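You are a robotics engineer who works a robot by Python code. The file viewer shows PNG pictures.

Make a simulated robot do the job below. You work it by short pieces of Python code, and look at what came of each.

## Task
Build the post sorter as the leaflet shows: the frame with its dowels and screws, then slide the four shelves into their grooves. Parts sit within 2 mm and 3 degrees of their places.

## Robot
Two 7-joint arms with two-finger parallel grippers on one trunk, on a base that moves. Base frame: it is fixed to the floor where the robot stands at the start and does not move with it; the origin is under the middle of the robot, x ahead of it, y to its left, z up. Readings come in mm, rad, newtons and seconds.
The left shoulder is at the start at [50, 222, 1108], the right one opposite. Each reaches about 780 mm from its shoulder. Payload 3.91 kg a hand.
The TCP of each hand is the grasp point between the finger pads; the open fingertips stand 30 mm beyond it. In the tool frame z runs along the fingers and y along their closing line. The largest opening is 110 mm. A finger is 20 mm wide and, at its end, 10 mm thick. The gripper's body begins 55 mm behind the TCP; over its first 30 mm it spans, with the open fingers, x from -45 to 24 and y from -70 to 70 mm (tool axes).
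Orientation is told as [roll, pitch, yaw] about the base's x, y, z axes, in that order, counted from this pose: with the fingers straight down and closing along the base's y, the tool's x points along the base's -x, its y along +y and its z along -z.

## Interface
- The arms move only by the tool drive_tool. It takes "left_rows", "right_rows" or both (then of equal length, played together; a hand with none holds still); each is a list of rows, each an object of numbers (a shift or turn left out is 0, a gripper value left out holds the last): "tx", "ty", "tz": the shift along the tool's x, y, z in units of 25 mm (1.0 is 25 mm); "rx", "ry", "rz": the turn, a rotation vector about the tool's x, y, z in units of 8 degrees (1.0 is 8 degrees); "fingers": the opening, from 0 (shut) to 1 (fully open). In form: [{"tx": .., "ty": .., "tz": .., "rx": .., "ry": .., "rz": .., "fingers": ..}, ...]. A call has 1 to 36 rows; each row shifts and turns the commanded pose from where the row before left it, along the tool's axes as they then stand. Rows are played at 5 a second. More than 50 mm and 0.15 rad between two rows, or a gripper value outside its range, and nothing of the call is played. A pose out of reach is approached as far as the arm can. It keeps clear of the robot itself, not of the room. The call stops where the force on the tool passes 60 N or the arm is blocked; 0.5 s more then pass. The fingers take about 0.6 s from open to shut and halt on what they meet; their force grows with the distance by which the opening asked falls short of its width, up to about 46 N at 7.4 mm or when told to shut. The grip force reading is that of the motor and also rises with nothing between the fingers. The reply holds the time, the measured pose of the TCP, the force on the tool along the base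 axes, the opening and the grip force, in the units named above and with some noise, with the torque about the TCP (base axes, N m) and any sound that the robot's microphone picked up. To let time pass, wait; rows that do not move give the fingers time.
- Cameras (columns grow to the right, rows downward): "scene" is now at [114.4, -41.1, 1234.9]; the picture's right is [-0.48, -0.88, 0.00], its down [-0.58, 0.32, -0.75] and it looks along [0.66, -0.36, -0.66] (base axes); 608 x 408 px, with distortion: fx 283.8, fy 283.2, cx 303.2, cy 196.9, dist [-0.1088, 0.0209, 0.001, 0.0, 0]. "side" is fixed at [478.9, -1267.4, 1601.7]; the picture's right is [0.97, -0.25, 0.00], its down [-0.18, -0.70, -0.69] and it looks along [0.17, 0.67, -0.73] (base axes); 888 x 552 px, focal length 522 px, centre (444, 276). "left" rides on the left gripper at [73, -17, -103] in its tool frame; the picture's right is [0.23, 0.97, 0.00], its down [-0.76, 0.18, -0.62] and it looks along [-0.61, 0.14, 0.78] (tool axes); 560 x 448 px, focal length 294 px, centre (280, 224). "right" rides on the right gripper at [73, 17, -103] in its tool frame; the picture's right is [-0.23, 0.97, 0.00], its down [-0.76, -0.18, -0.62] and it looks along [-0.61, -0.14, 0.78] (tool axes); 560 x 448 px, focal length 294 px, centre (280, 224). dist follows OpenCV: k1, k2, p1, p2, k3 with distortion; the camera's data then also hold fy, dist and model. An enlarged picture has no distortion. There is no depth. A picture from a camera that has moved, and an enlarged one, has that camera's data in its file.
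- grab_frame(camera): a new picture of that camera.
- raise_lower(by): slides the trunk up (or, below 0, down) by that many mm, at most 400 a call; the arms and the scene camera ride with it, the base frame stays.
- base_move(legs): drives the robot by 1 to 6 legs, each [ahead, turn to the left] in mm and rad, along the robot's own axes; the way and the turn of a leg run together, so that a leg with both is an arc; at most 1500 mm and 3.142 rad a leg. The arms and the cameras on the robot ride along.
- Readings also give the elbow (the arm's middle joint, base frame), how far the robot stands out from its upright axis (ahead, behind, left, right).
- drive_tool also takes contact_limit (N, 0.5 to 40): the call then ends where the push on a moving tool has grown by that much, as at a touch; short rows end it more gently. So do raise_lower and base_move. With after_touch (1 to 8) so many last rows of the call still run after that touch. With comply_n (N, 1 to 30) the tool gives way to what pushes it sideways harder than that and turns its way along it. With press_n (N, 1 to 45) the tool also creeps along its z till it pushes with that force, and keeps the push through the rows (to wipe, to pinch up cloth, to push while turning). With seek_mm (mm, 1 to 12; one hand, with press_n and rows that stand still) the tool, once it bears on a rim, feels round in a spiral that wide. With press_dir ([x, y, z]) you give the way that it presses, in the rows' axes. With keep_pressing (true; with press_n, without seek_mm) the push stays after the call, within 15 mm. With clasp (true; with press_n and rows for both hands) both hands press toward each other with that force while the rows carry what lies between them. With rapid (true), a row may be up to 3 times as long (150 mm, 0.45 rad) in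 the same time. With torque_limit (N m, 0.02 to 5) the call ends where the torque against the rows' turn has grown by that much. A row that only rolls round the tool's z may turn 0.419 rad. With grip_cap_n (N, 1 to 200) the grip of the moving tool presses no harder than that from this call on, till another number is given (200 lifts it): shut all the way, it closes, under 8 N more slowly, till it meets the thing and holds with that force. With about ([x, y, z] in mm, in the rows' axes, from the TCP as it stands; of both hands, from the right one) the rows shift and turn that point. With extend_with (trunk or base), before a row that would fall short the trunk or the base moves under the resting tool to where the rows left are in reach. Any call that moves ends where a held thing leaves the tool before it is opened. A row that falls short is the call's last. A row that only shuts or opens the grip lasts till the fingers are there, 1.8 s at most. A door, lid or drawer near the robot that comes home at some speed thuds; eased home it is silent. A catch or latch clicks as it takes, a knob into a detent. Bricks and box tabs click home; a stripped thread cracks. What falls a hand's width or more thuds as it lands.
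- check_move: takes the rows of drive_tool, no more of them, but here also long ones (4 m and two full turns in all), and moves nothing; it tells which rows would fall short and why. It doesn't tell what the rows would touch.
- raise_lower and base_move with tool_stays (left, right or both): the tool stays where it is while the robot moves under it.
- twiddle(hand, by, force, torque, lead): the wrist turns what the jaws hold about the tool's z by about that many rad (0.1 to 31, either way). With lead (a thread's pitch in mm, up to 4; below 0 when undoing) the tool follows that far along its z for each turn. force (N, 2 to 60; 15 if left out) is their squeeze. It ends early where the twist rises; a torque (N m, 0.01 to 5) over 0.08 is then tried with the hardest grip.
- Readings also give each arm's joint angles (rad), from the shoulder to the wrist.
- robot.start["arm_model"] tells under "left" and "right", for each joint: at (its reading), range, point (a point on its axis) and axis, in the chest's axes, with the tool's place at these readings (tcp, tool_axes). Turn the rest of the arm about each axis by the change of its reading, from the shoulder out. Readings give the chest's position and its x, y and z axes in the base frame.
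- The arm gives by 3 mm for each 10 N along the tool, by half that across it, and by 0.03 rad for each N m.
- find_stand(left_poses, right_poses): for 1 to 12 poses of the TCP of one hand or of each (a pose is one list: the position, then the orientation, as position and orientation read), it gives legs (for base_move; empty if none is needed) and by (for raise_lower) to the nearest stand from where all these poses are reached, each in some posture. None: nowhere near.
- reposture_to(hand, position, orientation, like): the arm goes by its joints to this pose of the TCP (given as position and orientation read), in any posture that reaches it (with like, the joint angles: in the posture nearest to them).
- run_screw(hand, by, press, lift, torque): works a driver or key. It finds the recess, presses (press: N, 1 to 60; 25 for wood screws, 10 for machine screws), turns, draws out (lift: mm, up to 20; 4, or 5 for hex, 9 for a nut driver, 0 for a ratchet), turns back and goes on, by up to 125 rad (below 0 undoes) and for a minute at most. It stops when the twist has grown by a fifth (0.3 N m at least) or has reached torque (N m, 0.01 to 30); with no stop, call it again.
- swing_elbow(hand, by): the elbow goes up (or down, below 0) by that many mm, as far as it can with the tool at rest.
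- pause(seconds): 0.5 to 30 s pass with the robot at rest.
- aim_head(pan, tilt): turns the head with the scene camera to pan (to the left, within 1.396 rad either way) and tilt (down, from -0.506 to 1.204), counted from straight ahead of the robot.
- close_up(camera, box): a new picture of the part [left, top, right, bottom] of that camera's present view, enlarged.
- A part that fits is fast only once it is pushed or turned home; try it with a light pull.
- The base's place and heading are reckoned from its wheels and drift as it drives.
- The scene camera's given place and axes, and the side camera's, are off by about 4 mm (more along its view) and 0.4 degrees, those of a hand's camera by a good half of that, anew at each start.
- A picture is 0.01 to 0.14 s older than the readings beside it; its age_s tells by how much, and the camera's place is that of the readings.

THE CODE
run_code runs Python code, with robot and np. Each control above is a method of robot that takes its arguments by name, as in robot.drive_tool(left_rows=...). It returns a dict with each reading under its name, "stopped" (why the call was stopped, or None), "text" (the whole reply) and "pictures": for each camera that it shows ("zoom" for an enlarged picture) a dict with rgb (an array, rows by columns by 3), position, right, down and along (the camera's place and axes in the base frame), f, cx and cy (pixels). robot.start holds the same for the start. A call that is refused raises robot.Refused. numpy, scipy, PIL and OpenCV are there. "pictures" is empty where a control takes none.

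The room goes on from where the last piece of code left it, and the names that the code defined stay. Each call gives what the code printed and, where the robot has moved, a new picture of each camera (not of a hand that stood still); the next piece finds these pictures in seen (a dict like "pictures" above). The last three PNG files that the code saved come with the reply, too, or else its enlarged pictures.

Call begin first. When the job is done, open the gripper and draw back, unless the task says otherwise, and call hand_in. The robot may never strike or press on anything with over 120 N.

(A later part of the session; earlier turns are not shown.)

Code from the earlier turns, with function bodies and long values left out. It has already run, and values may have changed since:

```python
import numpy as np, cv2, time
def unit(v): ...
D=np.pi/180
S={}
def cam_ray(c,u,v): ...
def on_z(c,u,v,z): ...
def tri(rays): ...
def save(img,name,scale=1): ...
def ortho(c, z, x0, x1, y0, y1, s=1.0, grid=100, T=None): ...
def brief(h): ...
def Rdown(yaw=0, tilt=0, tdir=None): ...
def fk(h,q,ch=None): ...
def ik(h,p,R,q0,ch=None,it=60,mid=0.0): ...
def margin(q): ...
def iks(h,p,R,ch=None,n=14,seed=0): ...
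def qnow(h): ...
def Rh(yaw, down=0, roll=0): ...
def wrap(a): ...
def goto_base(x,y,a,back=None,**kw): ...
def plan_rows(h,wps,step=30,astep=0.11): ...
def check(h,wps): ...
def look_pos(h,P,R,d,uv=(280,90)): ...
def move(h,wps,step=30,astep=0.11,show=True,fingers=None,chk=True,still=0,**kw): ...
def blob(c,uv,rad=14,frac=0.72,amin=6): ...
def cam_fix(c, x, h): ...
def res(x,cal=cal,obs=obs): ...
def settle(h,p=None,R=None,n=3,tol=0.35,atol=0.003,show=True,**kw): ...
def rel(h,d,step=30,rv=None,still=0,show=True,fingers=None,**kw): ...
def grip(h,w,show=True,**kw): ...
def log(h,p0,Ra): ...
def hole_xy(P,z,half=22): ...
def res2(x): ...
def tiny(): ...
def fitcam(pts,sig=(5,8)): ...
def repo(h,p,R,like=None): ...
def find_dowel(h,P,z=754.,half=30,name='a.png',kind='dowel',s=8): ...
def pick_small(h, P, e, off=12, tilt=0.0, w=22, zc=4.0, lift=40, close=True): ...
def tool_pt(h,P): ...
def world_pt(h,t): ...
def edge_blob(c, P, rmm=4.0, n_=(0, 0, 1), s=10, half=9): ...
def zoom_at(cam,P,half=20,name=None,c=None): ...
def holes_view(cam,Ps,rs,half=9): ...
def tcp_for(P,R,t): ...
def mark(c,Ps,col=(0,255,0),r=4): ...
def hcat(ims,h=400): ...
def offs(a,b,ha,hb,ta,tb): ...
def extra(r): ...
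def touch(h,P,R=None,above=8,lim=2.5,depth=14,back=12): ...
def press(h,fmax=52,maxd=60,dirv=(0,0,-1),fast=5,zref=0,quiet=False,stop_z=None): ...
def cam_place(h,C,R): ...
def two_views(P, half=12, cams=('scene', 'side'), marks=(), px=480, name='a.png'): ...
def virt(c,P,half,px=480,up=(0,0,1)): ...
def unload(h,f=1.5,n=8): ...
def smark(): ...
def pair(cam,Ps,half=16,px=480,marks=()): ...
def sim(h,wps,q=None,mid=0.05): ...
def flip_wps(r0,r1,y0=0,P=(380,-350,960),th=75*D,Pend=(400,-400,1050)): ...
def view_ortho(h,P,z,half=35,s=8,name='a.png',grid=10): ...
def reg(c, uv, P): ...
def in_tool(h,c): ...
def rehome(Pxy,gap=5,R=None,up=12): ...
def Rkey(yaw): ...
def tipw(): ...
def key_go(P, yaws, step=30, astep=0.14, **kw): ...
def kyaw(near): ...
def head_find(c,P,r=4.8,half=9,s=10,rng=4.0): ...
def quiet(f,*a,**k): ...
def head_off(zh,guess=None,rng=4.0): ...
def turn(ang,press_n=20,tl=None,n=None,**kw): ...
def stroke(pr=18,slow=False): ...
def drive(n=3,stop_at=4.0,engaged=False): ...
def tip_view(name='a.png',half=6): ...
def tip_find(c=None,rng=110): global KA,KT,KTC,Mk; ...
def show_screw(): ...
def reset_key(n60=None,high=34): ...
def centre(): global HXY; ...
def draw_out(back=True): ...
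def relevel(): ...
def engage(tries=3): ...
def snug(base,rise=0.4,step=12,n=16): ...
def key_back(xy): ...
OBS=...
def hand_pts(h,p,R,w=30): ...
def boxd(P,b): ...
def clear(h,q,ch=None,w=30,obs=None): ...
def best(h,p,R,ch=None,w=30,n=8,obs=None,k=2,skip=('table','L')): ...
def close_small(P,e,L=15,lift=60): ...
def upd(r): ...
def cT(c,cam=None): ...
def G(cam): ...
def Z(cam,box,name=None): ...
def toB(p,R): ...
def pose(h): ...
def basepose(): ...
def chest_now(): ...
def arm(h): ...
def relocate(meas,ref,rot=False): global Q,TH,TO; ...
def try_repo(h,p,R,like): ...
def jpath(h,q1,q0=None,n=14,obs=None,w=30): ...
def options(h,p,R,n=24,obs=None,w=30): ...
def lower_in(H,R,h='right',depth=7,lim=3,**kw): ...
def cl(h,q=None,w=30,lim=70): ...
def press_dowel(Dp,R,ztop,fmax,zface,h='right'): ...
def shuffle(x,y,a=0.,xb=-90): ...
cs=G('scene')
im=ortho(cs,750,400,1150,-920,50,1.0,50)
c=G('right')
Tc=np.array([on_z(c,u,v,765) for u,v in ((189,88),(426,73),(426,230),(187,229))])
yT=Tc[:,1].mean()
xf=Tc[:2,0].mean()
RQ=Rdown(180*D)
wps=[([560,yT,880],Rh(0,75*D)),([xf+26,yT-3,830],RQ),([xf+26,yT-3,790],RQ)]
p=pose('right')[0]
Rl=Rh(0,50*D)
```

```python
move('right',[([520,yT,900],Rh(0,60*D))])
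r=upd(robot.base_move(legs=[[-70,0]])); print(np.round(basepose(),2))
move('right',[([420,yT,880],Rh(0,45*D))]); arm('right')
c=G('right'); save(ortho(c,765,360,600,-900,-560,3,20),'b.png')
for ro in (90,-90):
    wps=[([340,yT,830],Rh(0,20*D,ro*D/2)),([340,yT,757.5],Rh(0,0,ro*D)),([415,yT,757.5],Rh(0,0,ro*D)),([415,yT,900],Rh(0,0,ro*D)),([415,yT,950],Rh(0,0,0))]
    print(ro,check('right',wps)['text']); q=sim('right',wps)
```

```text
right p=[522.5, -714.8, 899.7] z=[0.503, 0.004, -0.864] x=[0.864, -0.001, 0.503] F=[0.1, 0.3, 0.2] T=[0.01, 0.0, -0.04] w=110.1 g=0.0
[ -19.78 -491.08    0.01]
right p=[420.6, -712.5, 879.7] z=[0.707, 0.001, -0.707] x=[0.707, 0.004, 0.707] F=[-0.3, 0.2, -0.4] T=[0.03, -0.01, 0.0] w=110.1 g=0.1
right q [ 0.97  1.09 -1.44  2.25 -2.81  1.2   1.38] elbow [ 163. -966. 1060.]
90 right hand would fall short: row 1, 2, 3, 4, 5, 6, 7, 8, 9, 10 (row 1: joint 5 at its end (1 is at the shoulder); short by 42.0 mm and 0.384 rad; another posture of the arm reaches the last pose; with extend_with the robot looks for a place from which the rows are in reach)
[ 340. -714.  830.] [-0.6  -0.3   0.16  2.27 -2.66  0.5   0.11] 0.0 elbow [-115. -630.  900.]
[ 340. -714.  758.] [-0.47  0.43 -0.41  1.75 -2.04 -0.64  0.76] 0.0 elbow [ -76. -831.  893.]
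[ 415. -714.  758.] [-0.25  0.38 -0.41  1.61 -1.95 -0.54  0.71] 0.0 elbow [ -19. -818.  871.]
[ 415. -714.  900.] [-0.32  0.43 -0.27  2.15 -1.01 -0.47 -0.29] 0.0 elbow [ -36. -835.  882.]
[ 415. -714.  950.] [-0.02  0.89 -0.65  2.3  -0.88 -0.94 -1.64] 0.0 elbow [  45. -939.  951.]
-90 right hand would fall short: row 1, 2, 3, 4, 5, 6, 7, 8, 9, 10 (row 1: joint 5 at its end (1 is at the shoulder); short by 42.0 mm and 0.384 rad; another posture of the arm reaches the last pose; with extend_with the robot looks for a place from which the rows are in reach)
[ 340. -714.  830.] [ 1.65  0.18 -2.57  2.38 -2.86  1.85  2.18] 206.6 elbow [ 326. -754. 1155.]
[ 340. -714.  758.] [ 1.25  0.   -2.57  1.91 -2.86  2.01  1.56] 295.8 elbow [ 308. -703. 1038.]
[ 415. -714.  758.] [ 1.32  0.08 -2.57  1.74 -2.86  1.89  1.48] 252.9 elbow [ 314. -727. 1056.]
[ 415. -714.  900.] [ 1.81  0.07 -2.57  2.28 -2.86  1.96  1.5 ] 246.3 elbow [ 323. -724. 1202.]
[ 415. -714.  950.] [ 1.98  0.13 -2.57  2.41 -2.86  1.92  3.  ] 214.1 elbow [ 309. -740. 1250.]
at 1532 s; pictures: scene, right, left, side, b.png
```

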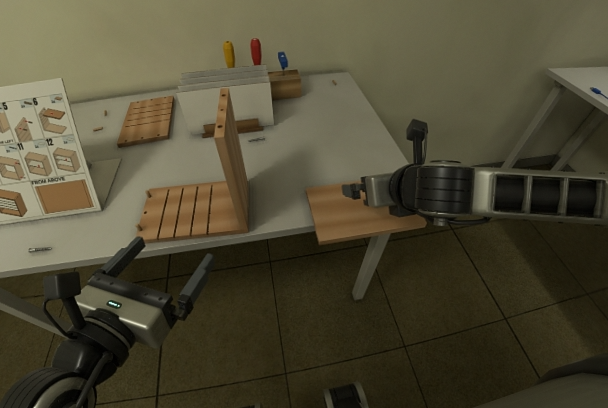

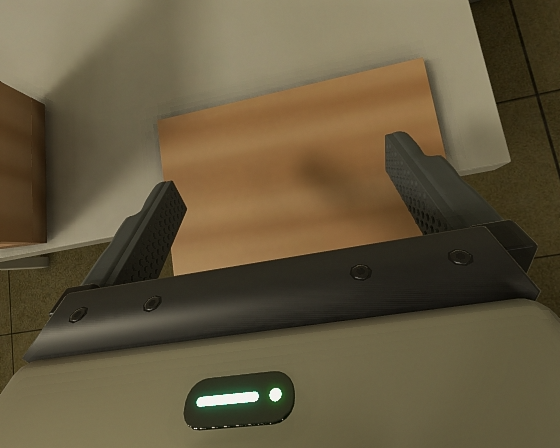

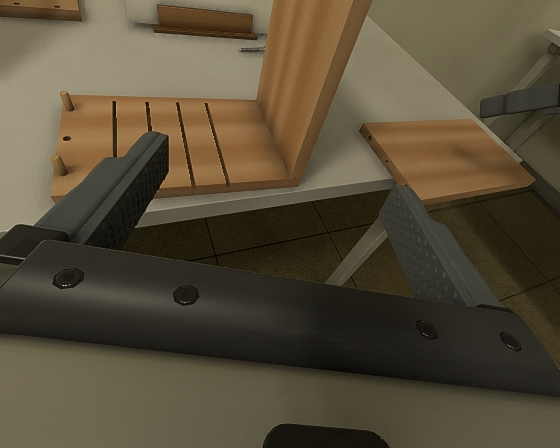

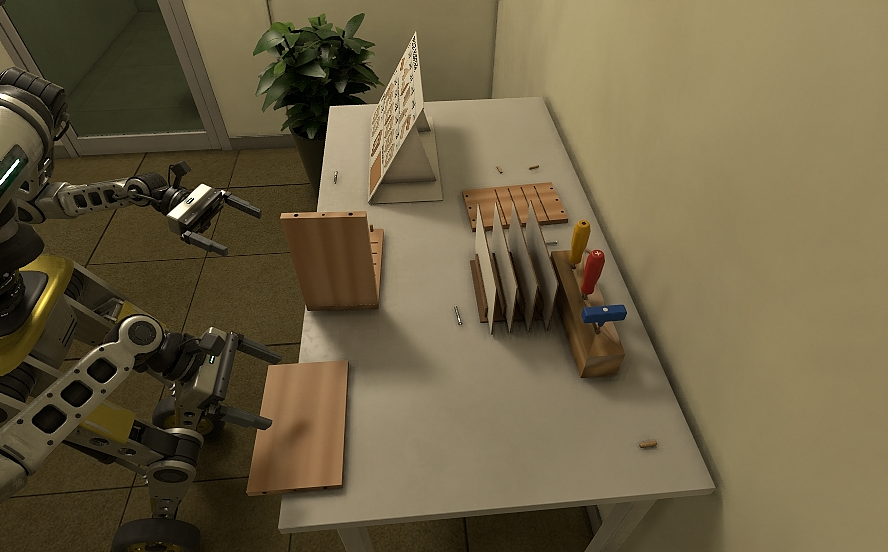

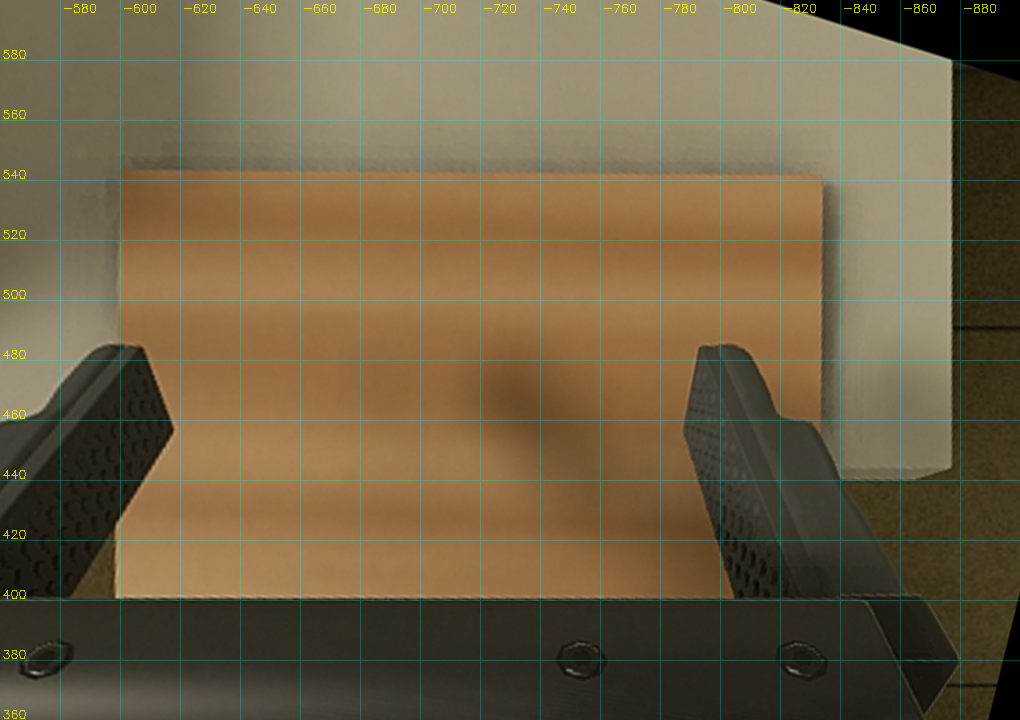

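```python
yT=-716.5
OBS['T']=([396,-835,750],[544,-598,765])
pp=np.array([380,yT,900.]); Rr=Rh(0,0,60*D)
qs=options('right',pp,Rr)
q1,e=ik('right',pp,Rr,[-0.2,0.7,-0.6,2.2,-1.0,-0.7,-0.6]); print(np.round(q1,2),jpath('right',q1))
ok=try_repo('right',pp,Rr,q1)
wps=[([340,yT,850],Rh(0,0,90*D)),([340,yT,757.5],Rh(0,0,90*D)),([415,yT,757.5],Rh(0,0,90*D)),([415,yT,900],Rh(0,0,90*D)),([415,yT,950],Rh(0,0,0))]
print(check('right',wps)['text'])
```

```text
[-0.51, 0.16, -0.08, 2.23, -0.78, -0.22, -1.22] 0.28 [ -94. -762.  880.] ({'table': 88, 'B': 80, 'T': 58}, 270, -23)
[-0.49, 0.29, -0.15, 2.23, -1.02, -0.32, -0.91] 0.28 [ -86. -798.  885.] ({'table': 87, 'B': 82, 'T': 57}, 252, -24)
[-0.18, 0.89, -0.68, 2.23, -1.15, -0.93, -0.38] 0.28 [  11. -938.  949.] ({'table': 85, 'T': 50}, 195, -30)
[0.11, 1.03, -1.04, 2.23, -1.11, -1.13, -0.27] 0.28 [  60. -961.  981.] ({'table': 84, 'T': 49}, 186, -31)
[-0.49, 0.27, -0.14, 2.23, 2.15, 0.31, 2.2] 0.28 [ -88. -793.  884.] ({'table': 91, 'T': 48}, 324, -43)
[-0.5, -0.19, 0.11, 2.23, -2.28, 0.24, 0.09] 0.21 [ -93. -662.  880.] ({'table': 98, 'B': 41, 'T': 81}, 249, -3)
[-0.32  0.74 -0.49  2.23 -1.17 -0.76 -0.48] ({'table': 85, 'T': 51}, 207, -28)
right p=[380.3, -717.3, 899.1] z=[1.0, 0.003, -0.002] x=[0.004, -0.865, 0.501] F=[-0.1, 0.9, -0.3] T=[-0.01, -0.0, 0.02] w=110.1 g=0.1 [-0.33  0.74 -0.47  2.23 -1.17 -0.75 -0.48]
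every row is in reach
at 1536 s; pictures: scene, right, side
```

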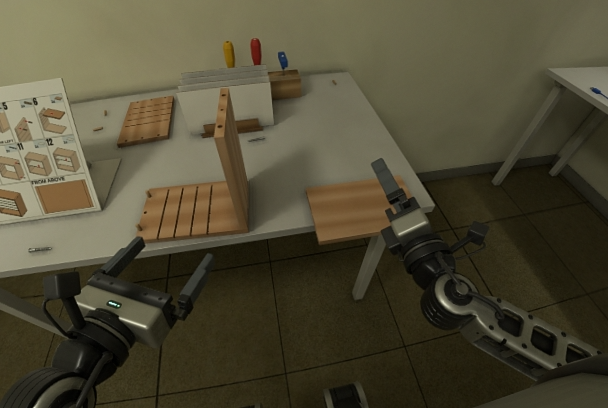

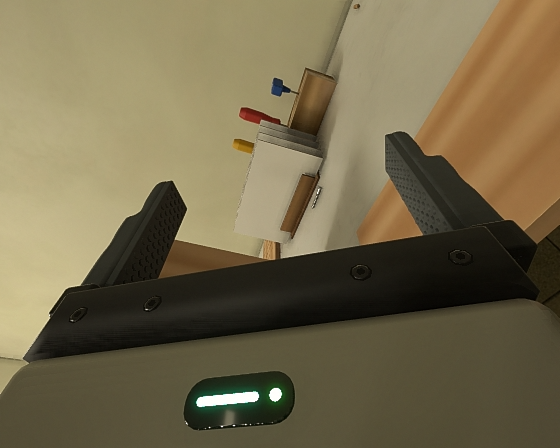

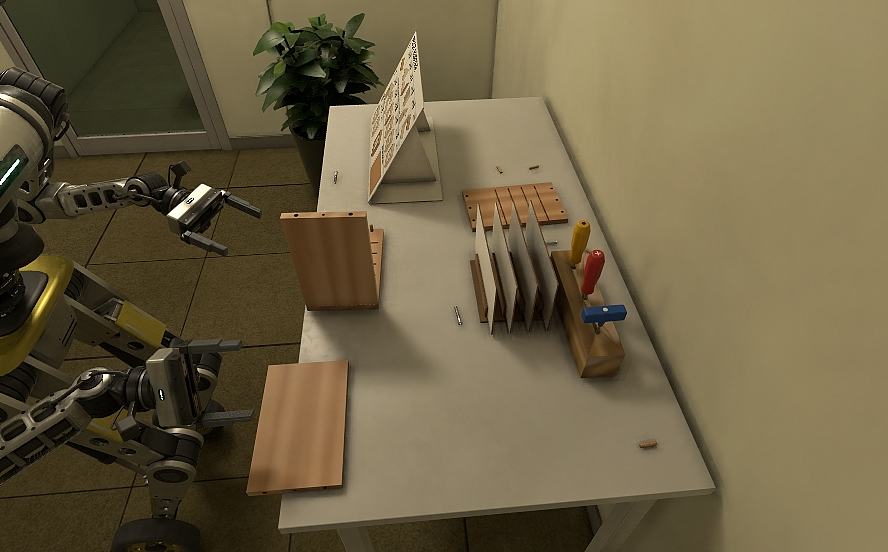

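```python
RG=Rh(0,0,90*D)
move('right',[([340,yT,850],RG),([340,yT,757.5],RG)],fingers=50/110); arm('right')
settle('right',[355,yT,757.5],RG,n=2,tol=0.8,atol=0.006)
r=rel('right',[58,0,0],step=6,contact_limit=3)
settle('right',[414,yT,757.5],RG,n=2,tol=0.8,atol=0.006)
zoom_at('right',[420,yT,757],45,name='a.png'); zoom_at('side',[420,yT,757],60,name='b.png')
```

```text
right p=[340.8, -712.9, 758.4] z=[1.0, -0.002, 0.005] x=[-0.002, -1.0, -0.001] F=[0.5, -0.0, -0.2] T=[0.01, 0.0, 0.0] w=49.6 g=0.0
right q [-0.37  0.58 -0.6   1.75 -1.82 -0.81  0.65] elbow [ -46. -868.  900.]
settled 1 err [1.35 0.8  0.6 ] 0.0024
right p=[413.2, -716.7, 756.3] z=[1.0, -0.002, -0.008] x=[-0.002, -1.0, -0.002] F=[-0.7, -0.2, 0.4] T=[0.0, 0.0, -0.01] w=49.6 g=0.1
settled 1 err [0.42 1.05 1.2 ] 0.0087
at 1543 s; pictures: scene, right, side, a.png, b.png
```

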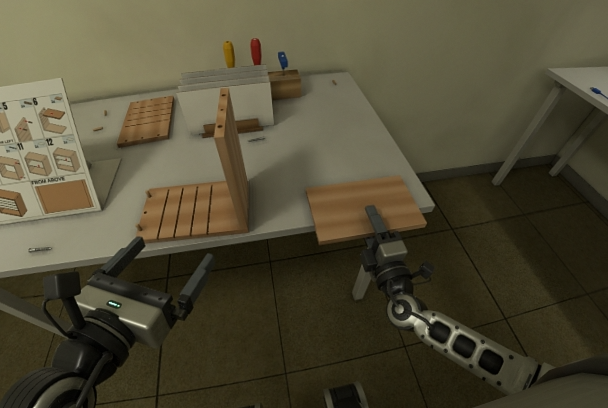

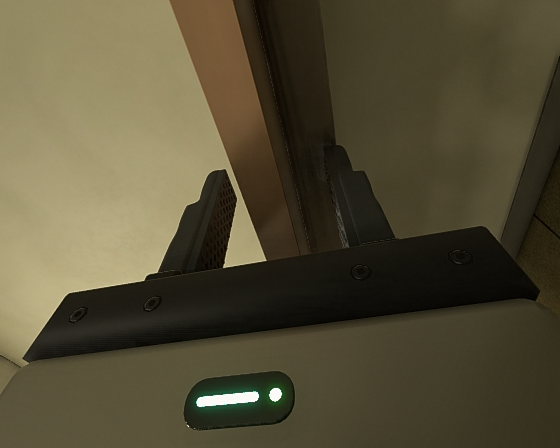

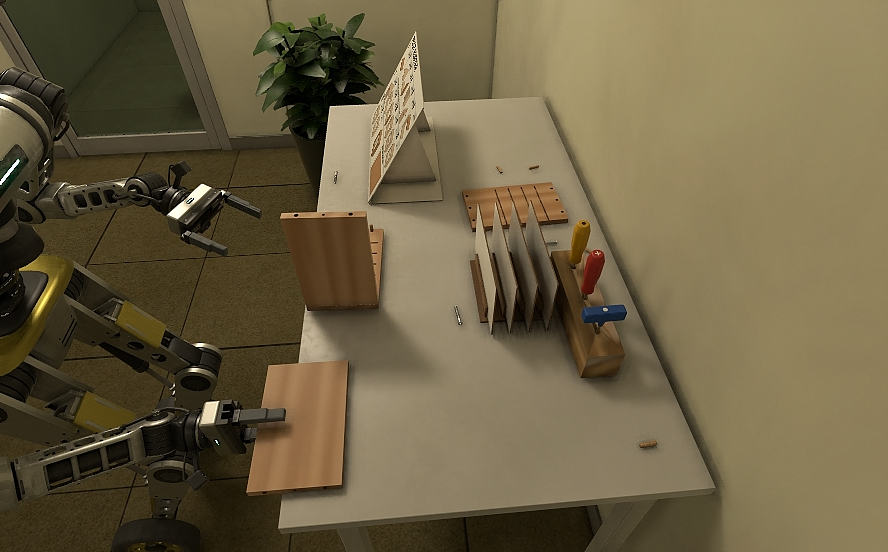

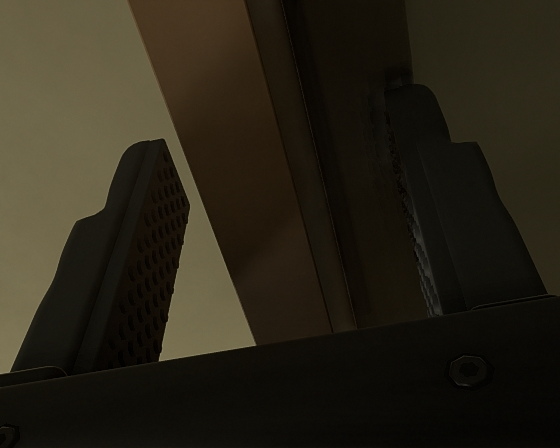

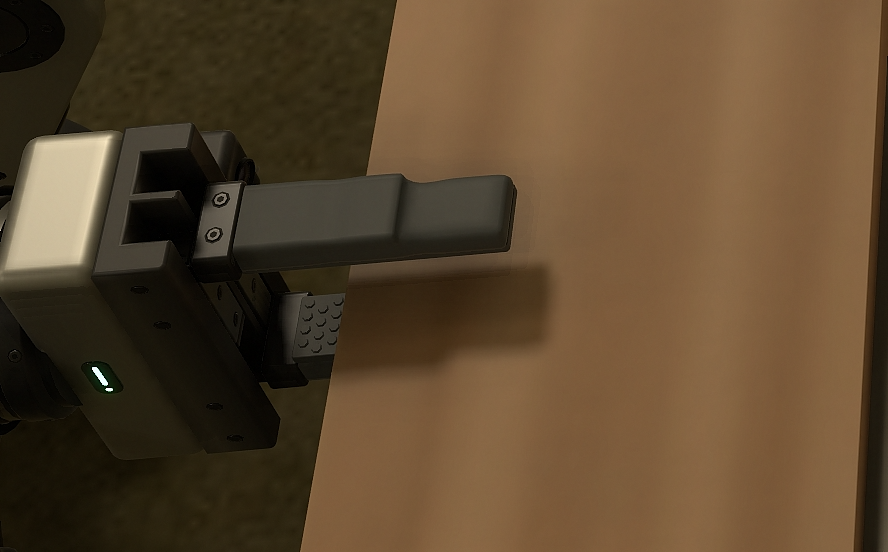

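```python
rel('right',[0,0,1],step=1,show=False)
grip('right',22,show=False); grip('right',0)
rel('right',[0,0,25],step=5,still=2)
move('right',[([414,yT,920],RG)],step=20,show=False)
move('right',[([440,yT,930],Rh(0,0,0))],step=20,astep=0.08,still=2); arm('right')
```

```text
right p=[414.1, -716.9, 758.1] z=[1.0, 0.007, -0.002] x=[0.007, -1.0, -0.001] F=[-0.4, 0.4, -0.7] T=[-0.03, 0.1, 0.03] w=14.7 g=46.3
right p=[412.7, -717.6, 783.1] z=[1.0, 0.007, 0.004] x=[0.007, -1.0, 0.003] F=[0.2, -0.9, -4.2] T=[-0.02, 0.19, 0.01] w=14.7 g=46.0
right p=[441.3, -717.1, 928.8] z=[1.0, -0.004, 0.0] x=[-0.0, -0.001, 1.0] F=[0.3, 1.4, -4.0] T=[0.04, 0.22, 0.01] w=14.7 g=46.0
right q [ 0.12  0.91 -0.78  2.16 -0.9  -0.94 -1.52] elbow [  70. -941.  957.]
at 1553 s; pictures: scene, right, side
```

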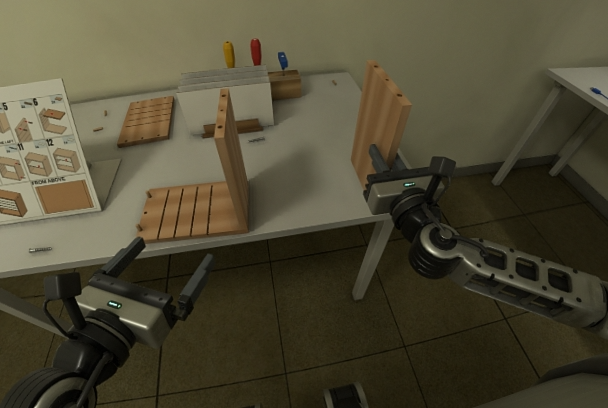

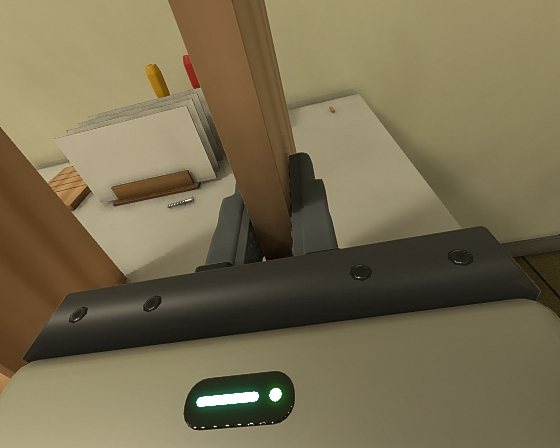

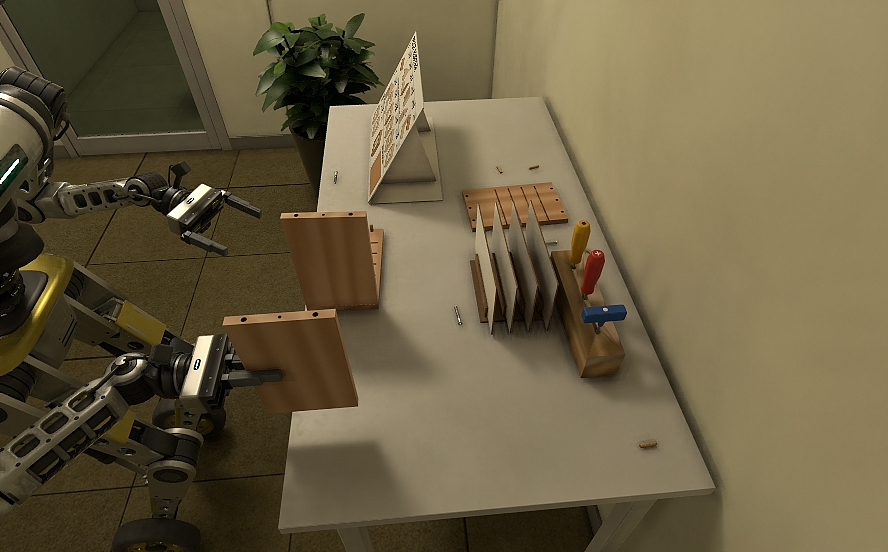

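```python
R0_=Rh(0,0,0)
move('right',[([482,yT,885],R0_)],step=15,show=False)
settle('right',[482,yT,877],R0_,n=2,tol=1,atol=0.004)
rel('right',[0,0,-14],step=1.2,contact_limit=3.5,still=2)
zst=pose('right')[0][2]
grip('right',22)
rel('right',[27,0,-30],step=4,still=1,contact_limit=2)
p=pose('right')[0]
settle('right',None,R0_,n=2,atol=0.003)
grip('right',0); ZG=pose('right')[0][2]-750; print('grip height',ZG)
rel('right',[0,0,45],step=8,still=2)
```

```text
settled 1 err [ 0.1  -1.79  1.3 ] 0.003
STOP stopped in row 9 (right hand): the force on the tool changed by as much as was asked; the commanded pose now lies on the row's line, as far along as the tool got
right p=[482.2, -714.7, 870.2] z=[1.0, -0.005, -0.001] x=[0.001, 0.0, 1.0] F=[0.5, -0.7, -1.5] T=[0.0, 0.21, 0.03] w=14.7 g=45.7
right p=[482.2, -714.7, 869.8] z=[1.0, -0.0, 0.006] x=[-0.006, 0.002, 1.0] F=[0.9, -0.3, 0.4] T=[-0.01, 0.02, 0.0] w=21.7 g=0.1
right p=[509.4, -714.1, 839.3] z=[1.0, -0.004, 0.005] x=[-0.005, 0.001, 1.0] F=[-0.8, 0.4, 0.2] T=[-0.03, 0.0, 0.0] w=21.7 g=0.0
settled 1 err [ 1.71 -0.51  0.2 ] 0.0016
right p=[507.7, -714.0, 839.6] z=[1.0, 0.001, -0.001] x=[0.001, 0.0, 1.0] F=[0.9, -0.5, -0.7] T=[0.01, -0.33, 0.02] w=15.1 g=45.5
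grip height 89.59999999999991
right p=[507.8, -714.7, 885.1] z=[1.0, -0.003, -0.001] x=[0.001, 0.001, 1.0] F=[0.3, -0.6, -4.2] T=[0.01, 0.08, 0.03] w=15.1 g=45.9
at 1566 s; pictures: scene, right, side
```

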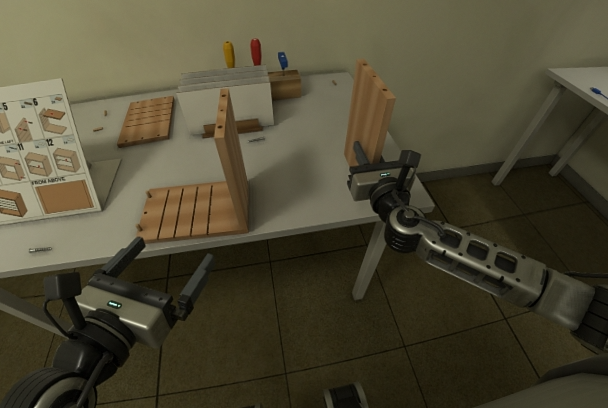

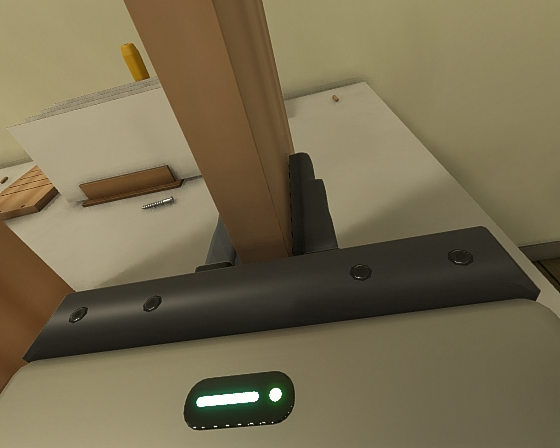

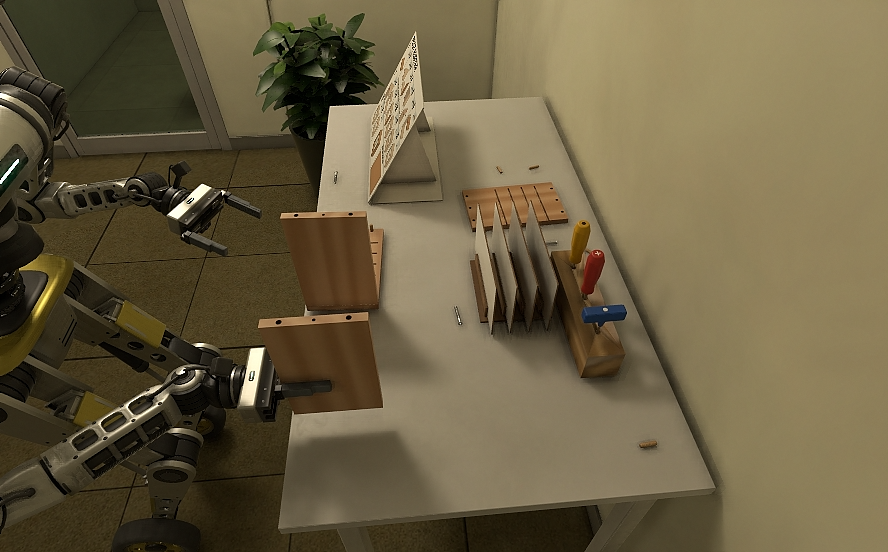

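```python
print('leg behind',on_z(G('side'),40,374,0))
OBS.pop('T')
move('right',[([480,-690,1140],R0_)],step=20); arm('right'); print(S['stands out'])
shuffle(0,-110,xb=-120)
print(brief('right'),cl('right'),cl('left'))
r=upd(robot.aim_head(pan=-0.2,tilt=0.85))
```

```text
leg behind [-676.     -9.57    0.  ]
right p=[478.9, -687.8, 1140.2] z=[1.0, -0.001, -0.003] x=[0.003, 0.001, 1.0] F=[-0.3, 1.4, -3.6] T=[-0.03, 0.12, -0.03] w=15.1 g=45.8
right q [ 0.77  0.83 -0.69  2.36 -0.07 -1.29 -2.1 ] elbow [ 188. -924. 1004.]
[530.0, 293.0, 329.0, 503.0]
None [-125.21 -494.17   -0.  ]
legs [[0.0, 1.558], [384.206, 0.0], [0.0, -1.557]]
stopped None base [-112.49 -112.26   -0.02]
None [  -4.76 -106.64    0.  ]
right p=[497.6, -307.8, 1139.6] z=[1.0, -0.002, -0.002] x=[0.002, 0.001, 1.0] F=[0.6, 0.5, -3.6] T=[0.03, 0.1, 0.01] w=15.1 g=46.2 {} {}
at 1584 s; pictures: scene, right, left, side
```

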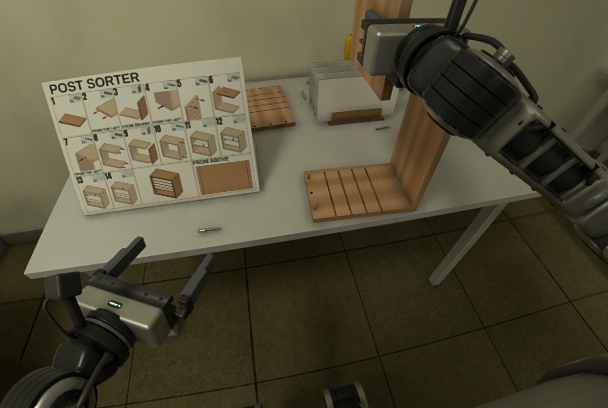

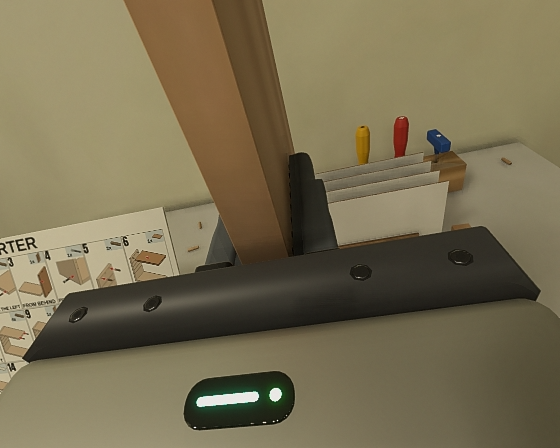

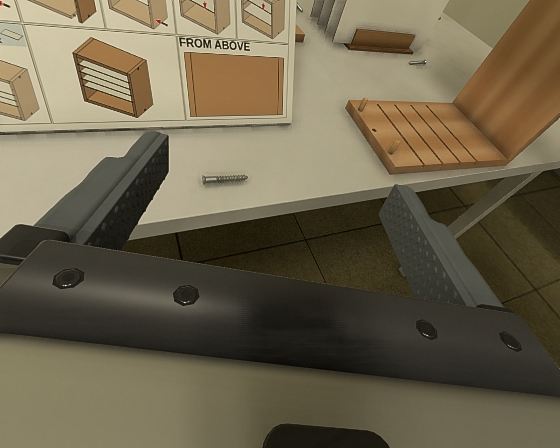

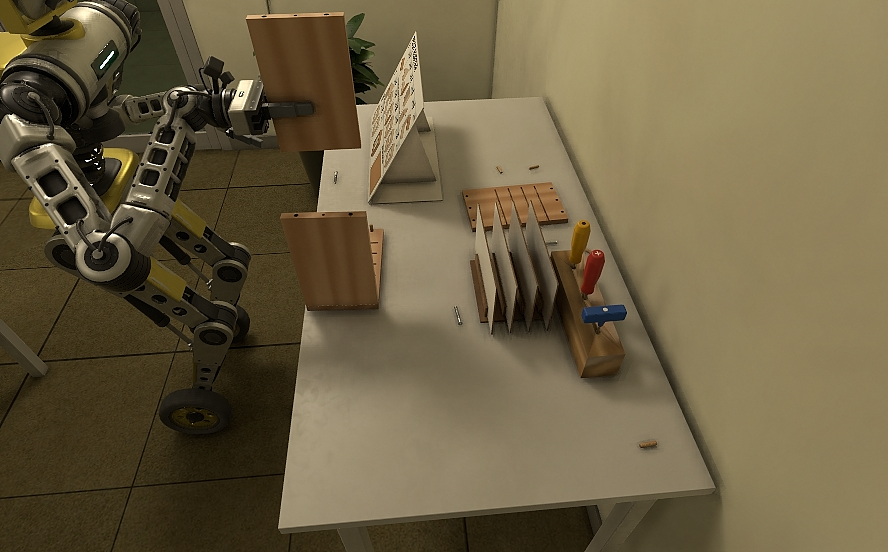

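```python
move('right',[([440,-270,1000],R0_),([420,-268,895],R0_)],step=20); arm('right')
move('left',[([425,-40,835],Rh(-60*D,8*D))]); arm('left')
c=zoom_at('right',[545,-222,775],65,name='a.png'); cL=zoom_at('left',[545,-222,775],70,name='b.png'); cs=zoom_at('scene',[545,-222,775],70,name='c.png')
```

```text
right p=[421.0, -268.8, 893.5] z=[1.0, 0.0, -0.003] x=[0.003, 0.0, 1.0] F=[0.3, -0.9, -3.7] T=[0.03, 0.08, 0.04] w=15.1 g=46.2
right q [ 0.15  0.75 -1.03  2.13 -1.09 -1.1  -1.53] elbow [  93. -519.  921.]
left p=[425.0, -38.3, 834.7] z=[0.49, -0.861, -0.138] x=[0.066, -0.122, 0.99] F=[0.1, 0.3, 0.2] T=[-0.04, -0.02, -0.01] w=110.2 g=0.1
left q [ 0.07  0.59 -0.55  1.77 -1.21  0.49 -1.45] elbow [ 83. 270. 893.]
at 1589 s; pictures: scene, right, left, side, a.png, b.png, c.png
```

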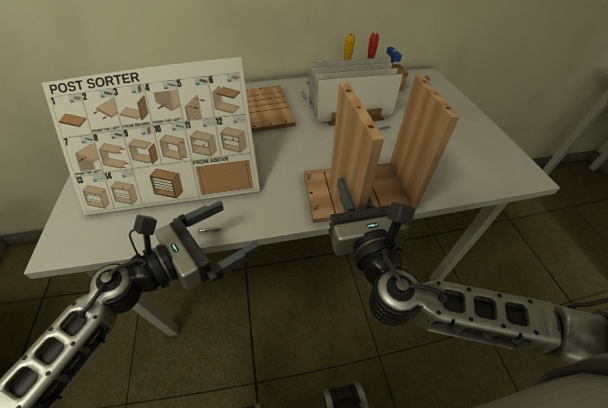

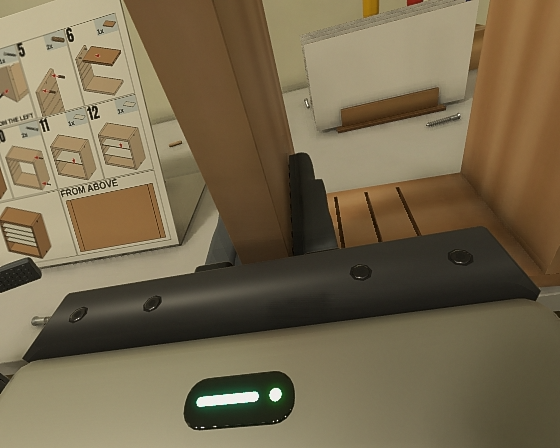

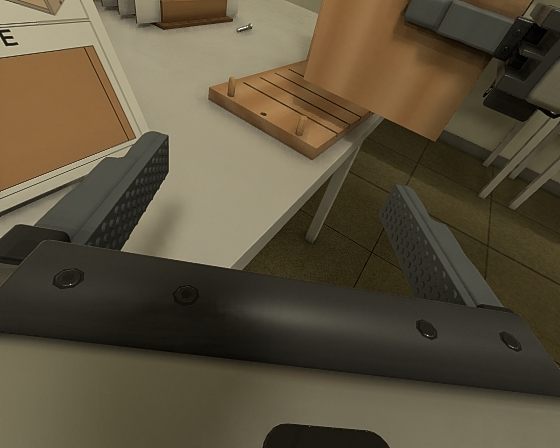

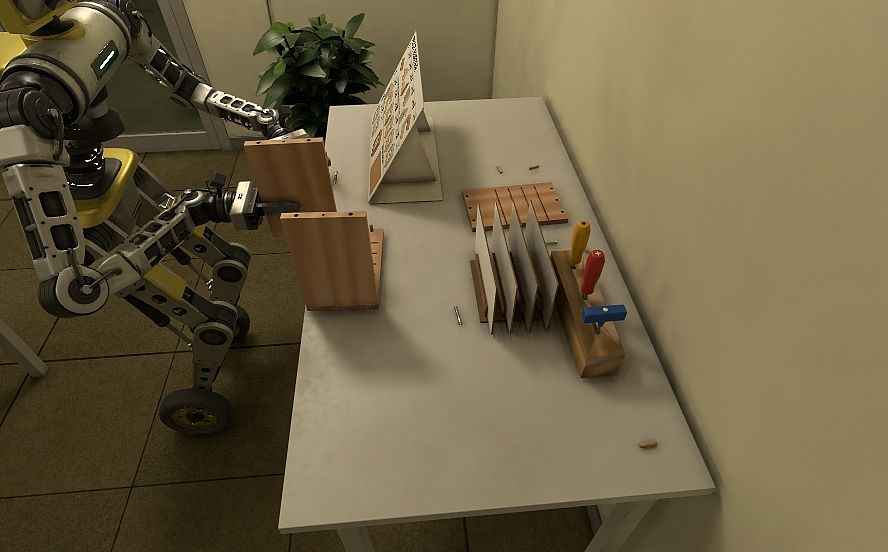

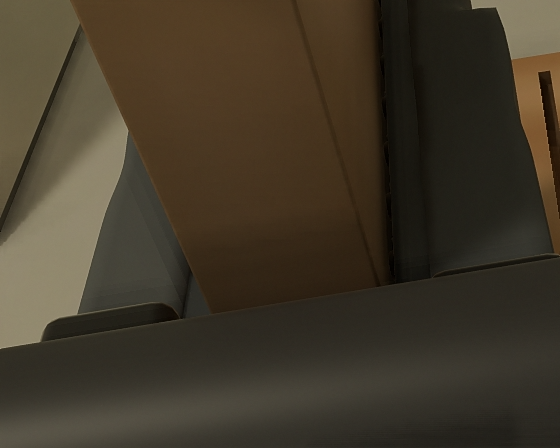

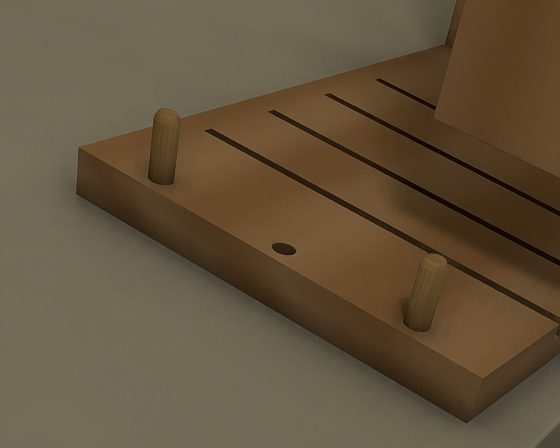

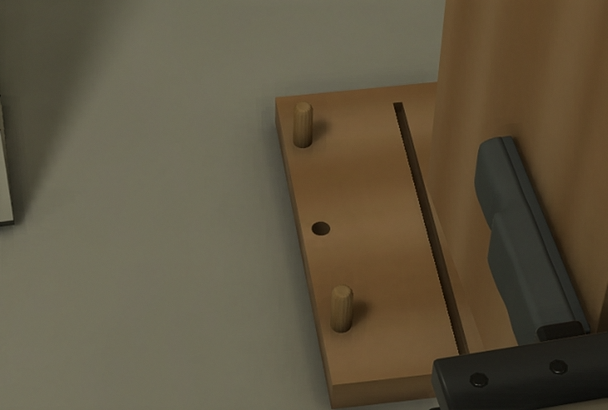

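```python
Lf=tri([cam_ray(cL,80,147),cam_ray(cs,276,98)]); Ln=tri([cam_ray(cL,483,378),cam_ray(cs,330,385)]); print(Lf,Ln)
Lf_s=on_z(cs,276,98,764.7); Ln_s=on_z(cs,330,385,764.7); print(Lf_s,Ln_s,np.linalg.norm(Lf_s-Ln_s))
ex=unit(Lf_s-Ln_s); yawL=np.arctan2(ex[1],ex[0]); print(yawL/D)
RT=Rh(yawL,0,0); ey=np.array([-ex[1],ex[0],0])
ptT=Ln_s+43.5*ex-7.4*ey+[0,0,ZG]
move('right',[(ptT+[0,0,42],RT)],step=15,show=False); settle('right',ptT+[0,0,28],RT,n=3,tol=0.8,atol=0.004)
cL=zoom_at('left',[545,-218,780],75,name='a.png'); cs=zoom_at('scene',[545,-218,780],60,name='b.png')
```

```text
(array([ 619.47, -225.46,  764.3 ]), [2.46, 2.46]) (array([ 469.01, -215.75,  765.12]), [1.0, 1.0])
[ 615.62 -225.53  764.7 ] [ 468.09 -215.6   764.7 ] 147.85850833406252
-3.850506200856578
settled 2 err [ 1.75  1.23 -0.3 ] 0.004
at 1593 s; pictures: scene, right, side, a.png, b.png
```

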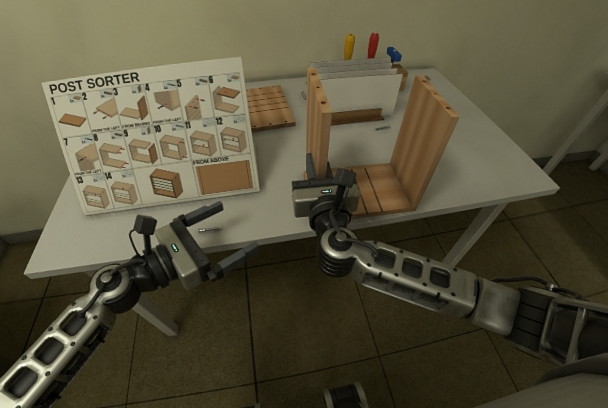

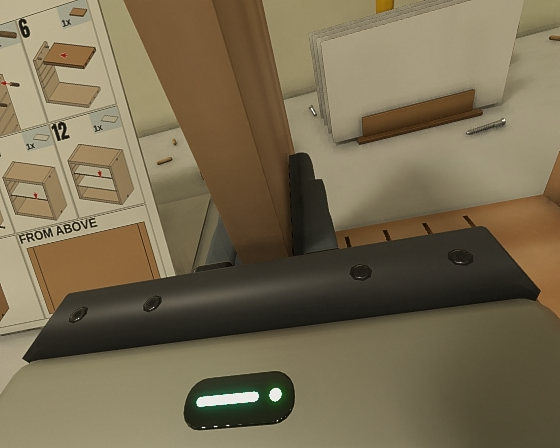

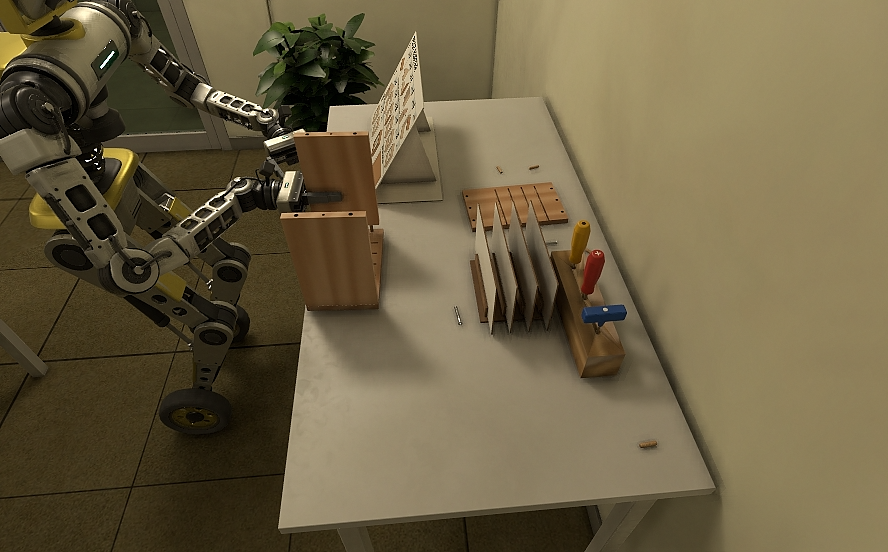

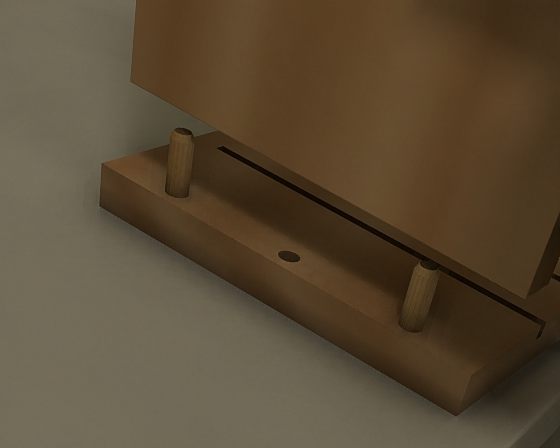

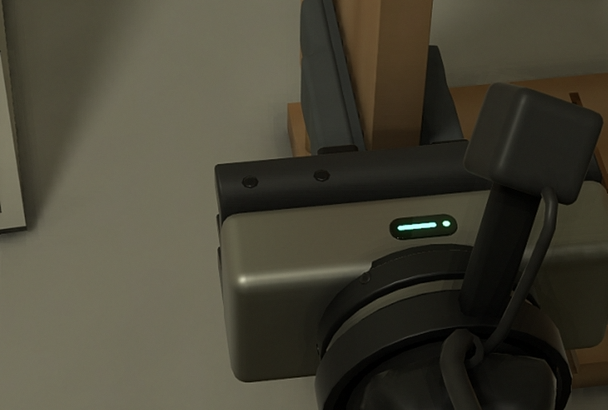

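```python
def cmp_corners(c,Luv,Tuv,dz,W=147.):
    best_=None
    for z in np.arange(750,785,0.1):
        a,b=on_z(c,*Luv[0],z),on_z(c,*Luv[1],z); e=abs(np.linalg.norm(a-b)-W)
        if best_ is None or e<best_[0]: best_=(e,z,a,b)
    _,z,a,b=best_; ex=unit(a-b); ey=np.array([-ex[1],ex[0],0])
    ta,tb=on_z(c,*Tuv[0],z+dz),on_z(c,*Tuv[1],z+dz)
    print('z',round(z,1),'Twidth',round(np.linalg.norm(ta-tb),1),'far off',np.round([(ta-a)@ex,(ta-a)@ey],1),'near off',np.round([(tb-b)@ex,(tb-b)@ey],1),'yawL',round(np.degrees(np.arctan2(ex[1],ex[0])),2))
dz=pose('right')[0][2]-ZG-764.7; print(dz)
for d in (-1,0,1): cmp_corners(cL,[(102,163),(473,371)],[(131,81),(527,299)],dz+d)
print(np.round(cL['position']))
sd=zoom_at('side',[600,-225,790],45,name='b.png')
```

```text
28.299999999999955
z 770.4 Twidth 148.6 far off [-6.  -4.5] near off [-7.6  0.2] yawL -2.6
z 770.4 Twidth 147.4 far off [-7.8 -2.4] near off [-8.2  2.3] yawL -2.6
z 770.4 Twidth 146.2 far off [-9.7 -0.3] near off [-8.8  4.3] yawL -2.6
[393.  51. 921.]
at 1593 s; pictures: b.png
```

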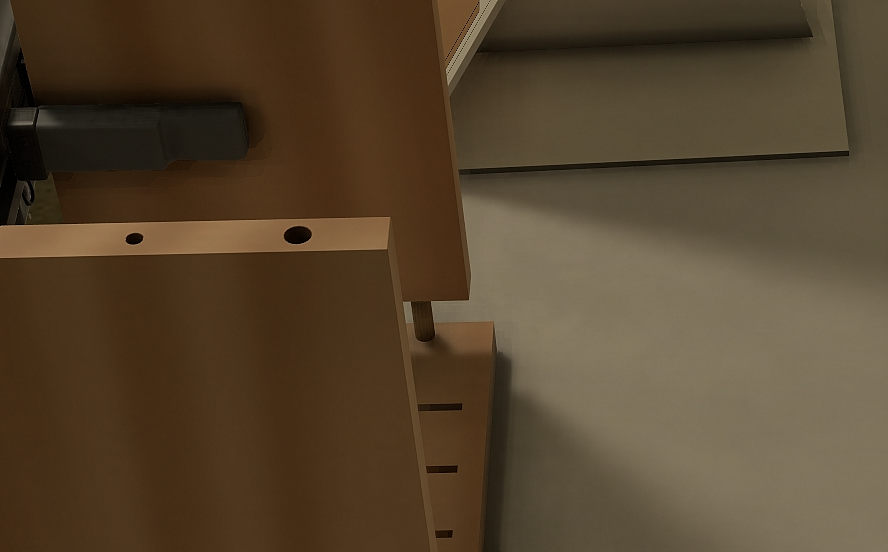

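```python
p,_=pose('right'); yawL+=1.0*D; RT=Rh(yawL,0,0); ptT2=p+7.5*ex+[0,-1,-3]
settle('right',ptT2,RT,n=3,tol=0.7,atol=0.003)
cA=zoom_at('left',[545,-218,780],75,name='a.png')
RL2=Rh(-33*D,0,90*D)
wps=[([370,-40,840],Rh(-45*D,5*D,45*D)),([375,-100,785],RL2)]
print(check('left',wps)['text'])
move('left',wps,fingers=0.5,step=20)
cB=zoom_at('left',[520,-218,778],50); save(virt(cB,[520,-218,778],50,px=700)['rgb'],'b.png'); vB=virt(cB,[520,-218,778],50,px=700); print(np.round(cB['position']))
```

```text
settled 2 err [0.06 0.35 0.6 ] 0.004
left hand would fall short: row 4 (row 4: joint 7 at its end (1 is at the shoulder); short by 32.0 mm and 0.314 rad; another posture of the arm reaches the last pose; with extend_with the robot looks for a place from which the rows are in reach)
CHECK: left hand would fall short: row 4 (row 4: joint 7 at its end (1 is at the shoulder); short by 32.0 mm and 0.314 rad; another posture of the arm reaches the last pose; with extend_with the robot looks for a place from which the rows are in reach)
Traceback (most recent call last):
  File "code163", line 7, in <module>
    move('left',wps,fingers=0.5,step=20)
    ~~~~^^^^^^^^^^^^^^^^^^^^^^^^^^^^^^^^
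  File "code17", line 20, in move
    if chk!='warn': raise RuntimeError('not reachable')
                    ^^^^^^^^^^^^^^^^^^^^^^^^^^^^^^^^^^^
RuntimeError: not reachable
at 1595 s; pictures: scene, right, side, a.png
```

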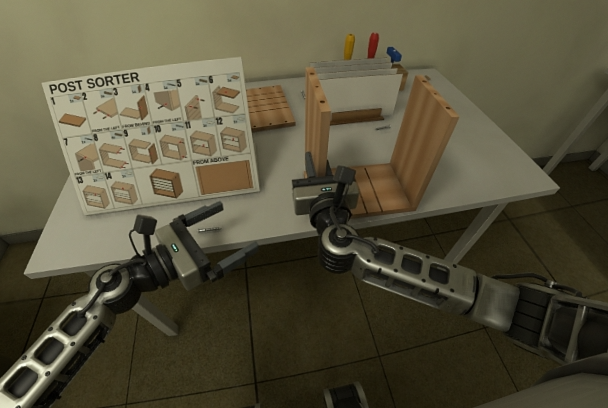

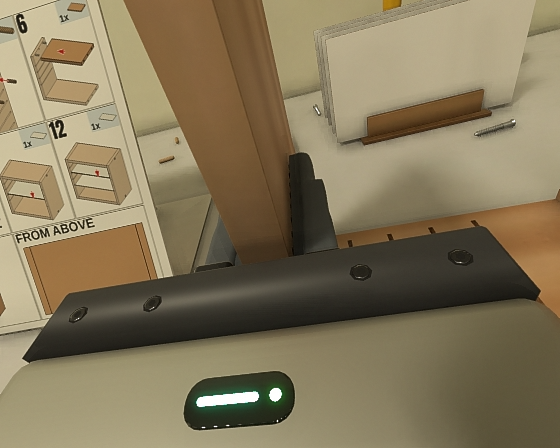

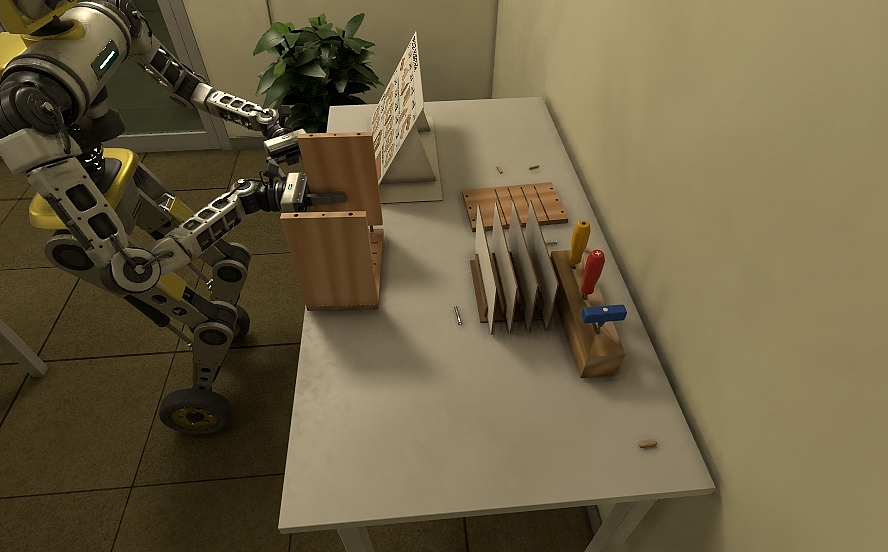

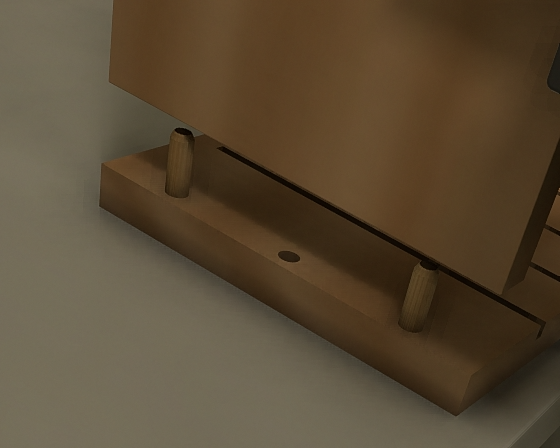

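```python
RL2=Rh(-30*D,-4*D,0)
wps=[([375,-50,830],Rh(-40*D,0)),([375,-135,745],RL2)]
print(check('left',wps)['text'])
move('left',wps,fingers=0.3,step=20)
cB=zoom_at('left',[520,-218,778],50); vB=virt(cB,[520,-218,778],50,px=700); save(vB['rgb'],'b.png'); print(np.round(cB['position']))
```

```text
left hand would fall short: row 2 (row 2: the arm would meet the robot's body; short by 60.0 mm and 0.105 rad; another posture of the arm reaches the last pose; with extend_with the robot looks for a place from which the rows are in reach)
CHECK: left hand would fall short: row 2 (row 2: the arm would meet the robot's body; short by 60.0 mm and 0.105 rad; another posture of the arm reaches the last pose; with extend_with the robot looks for a place from which the rows are in reach)
Traceback (most recent call last):
  File "code164", line 4, in <module>
    move('left',wps,fingers=0.3,step=20)
    ~~~~^^^^^^^^^^^^^^^^^^^^^^^^^^^^^^^^
  File "code17", line 20, in move
    if chk!='warn': raise RuntimeError('not reachable')
                    ^^^^^^^^^^^^^^^^^^^^^^^^^^^^^^^^^^^
RuntimeError: not reachable
at 1595 s; pictures: scene, side
```

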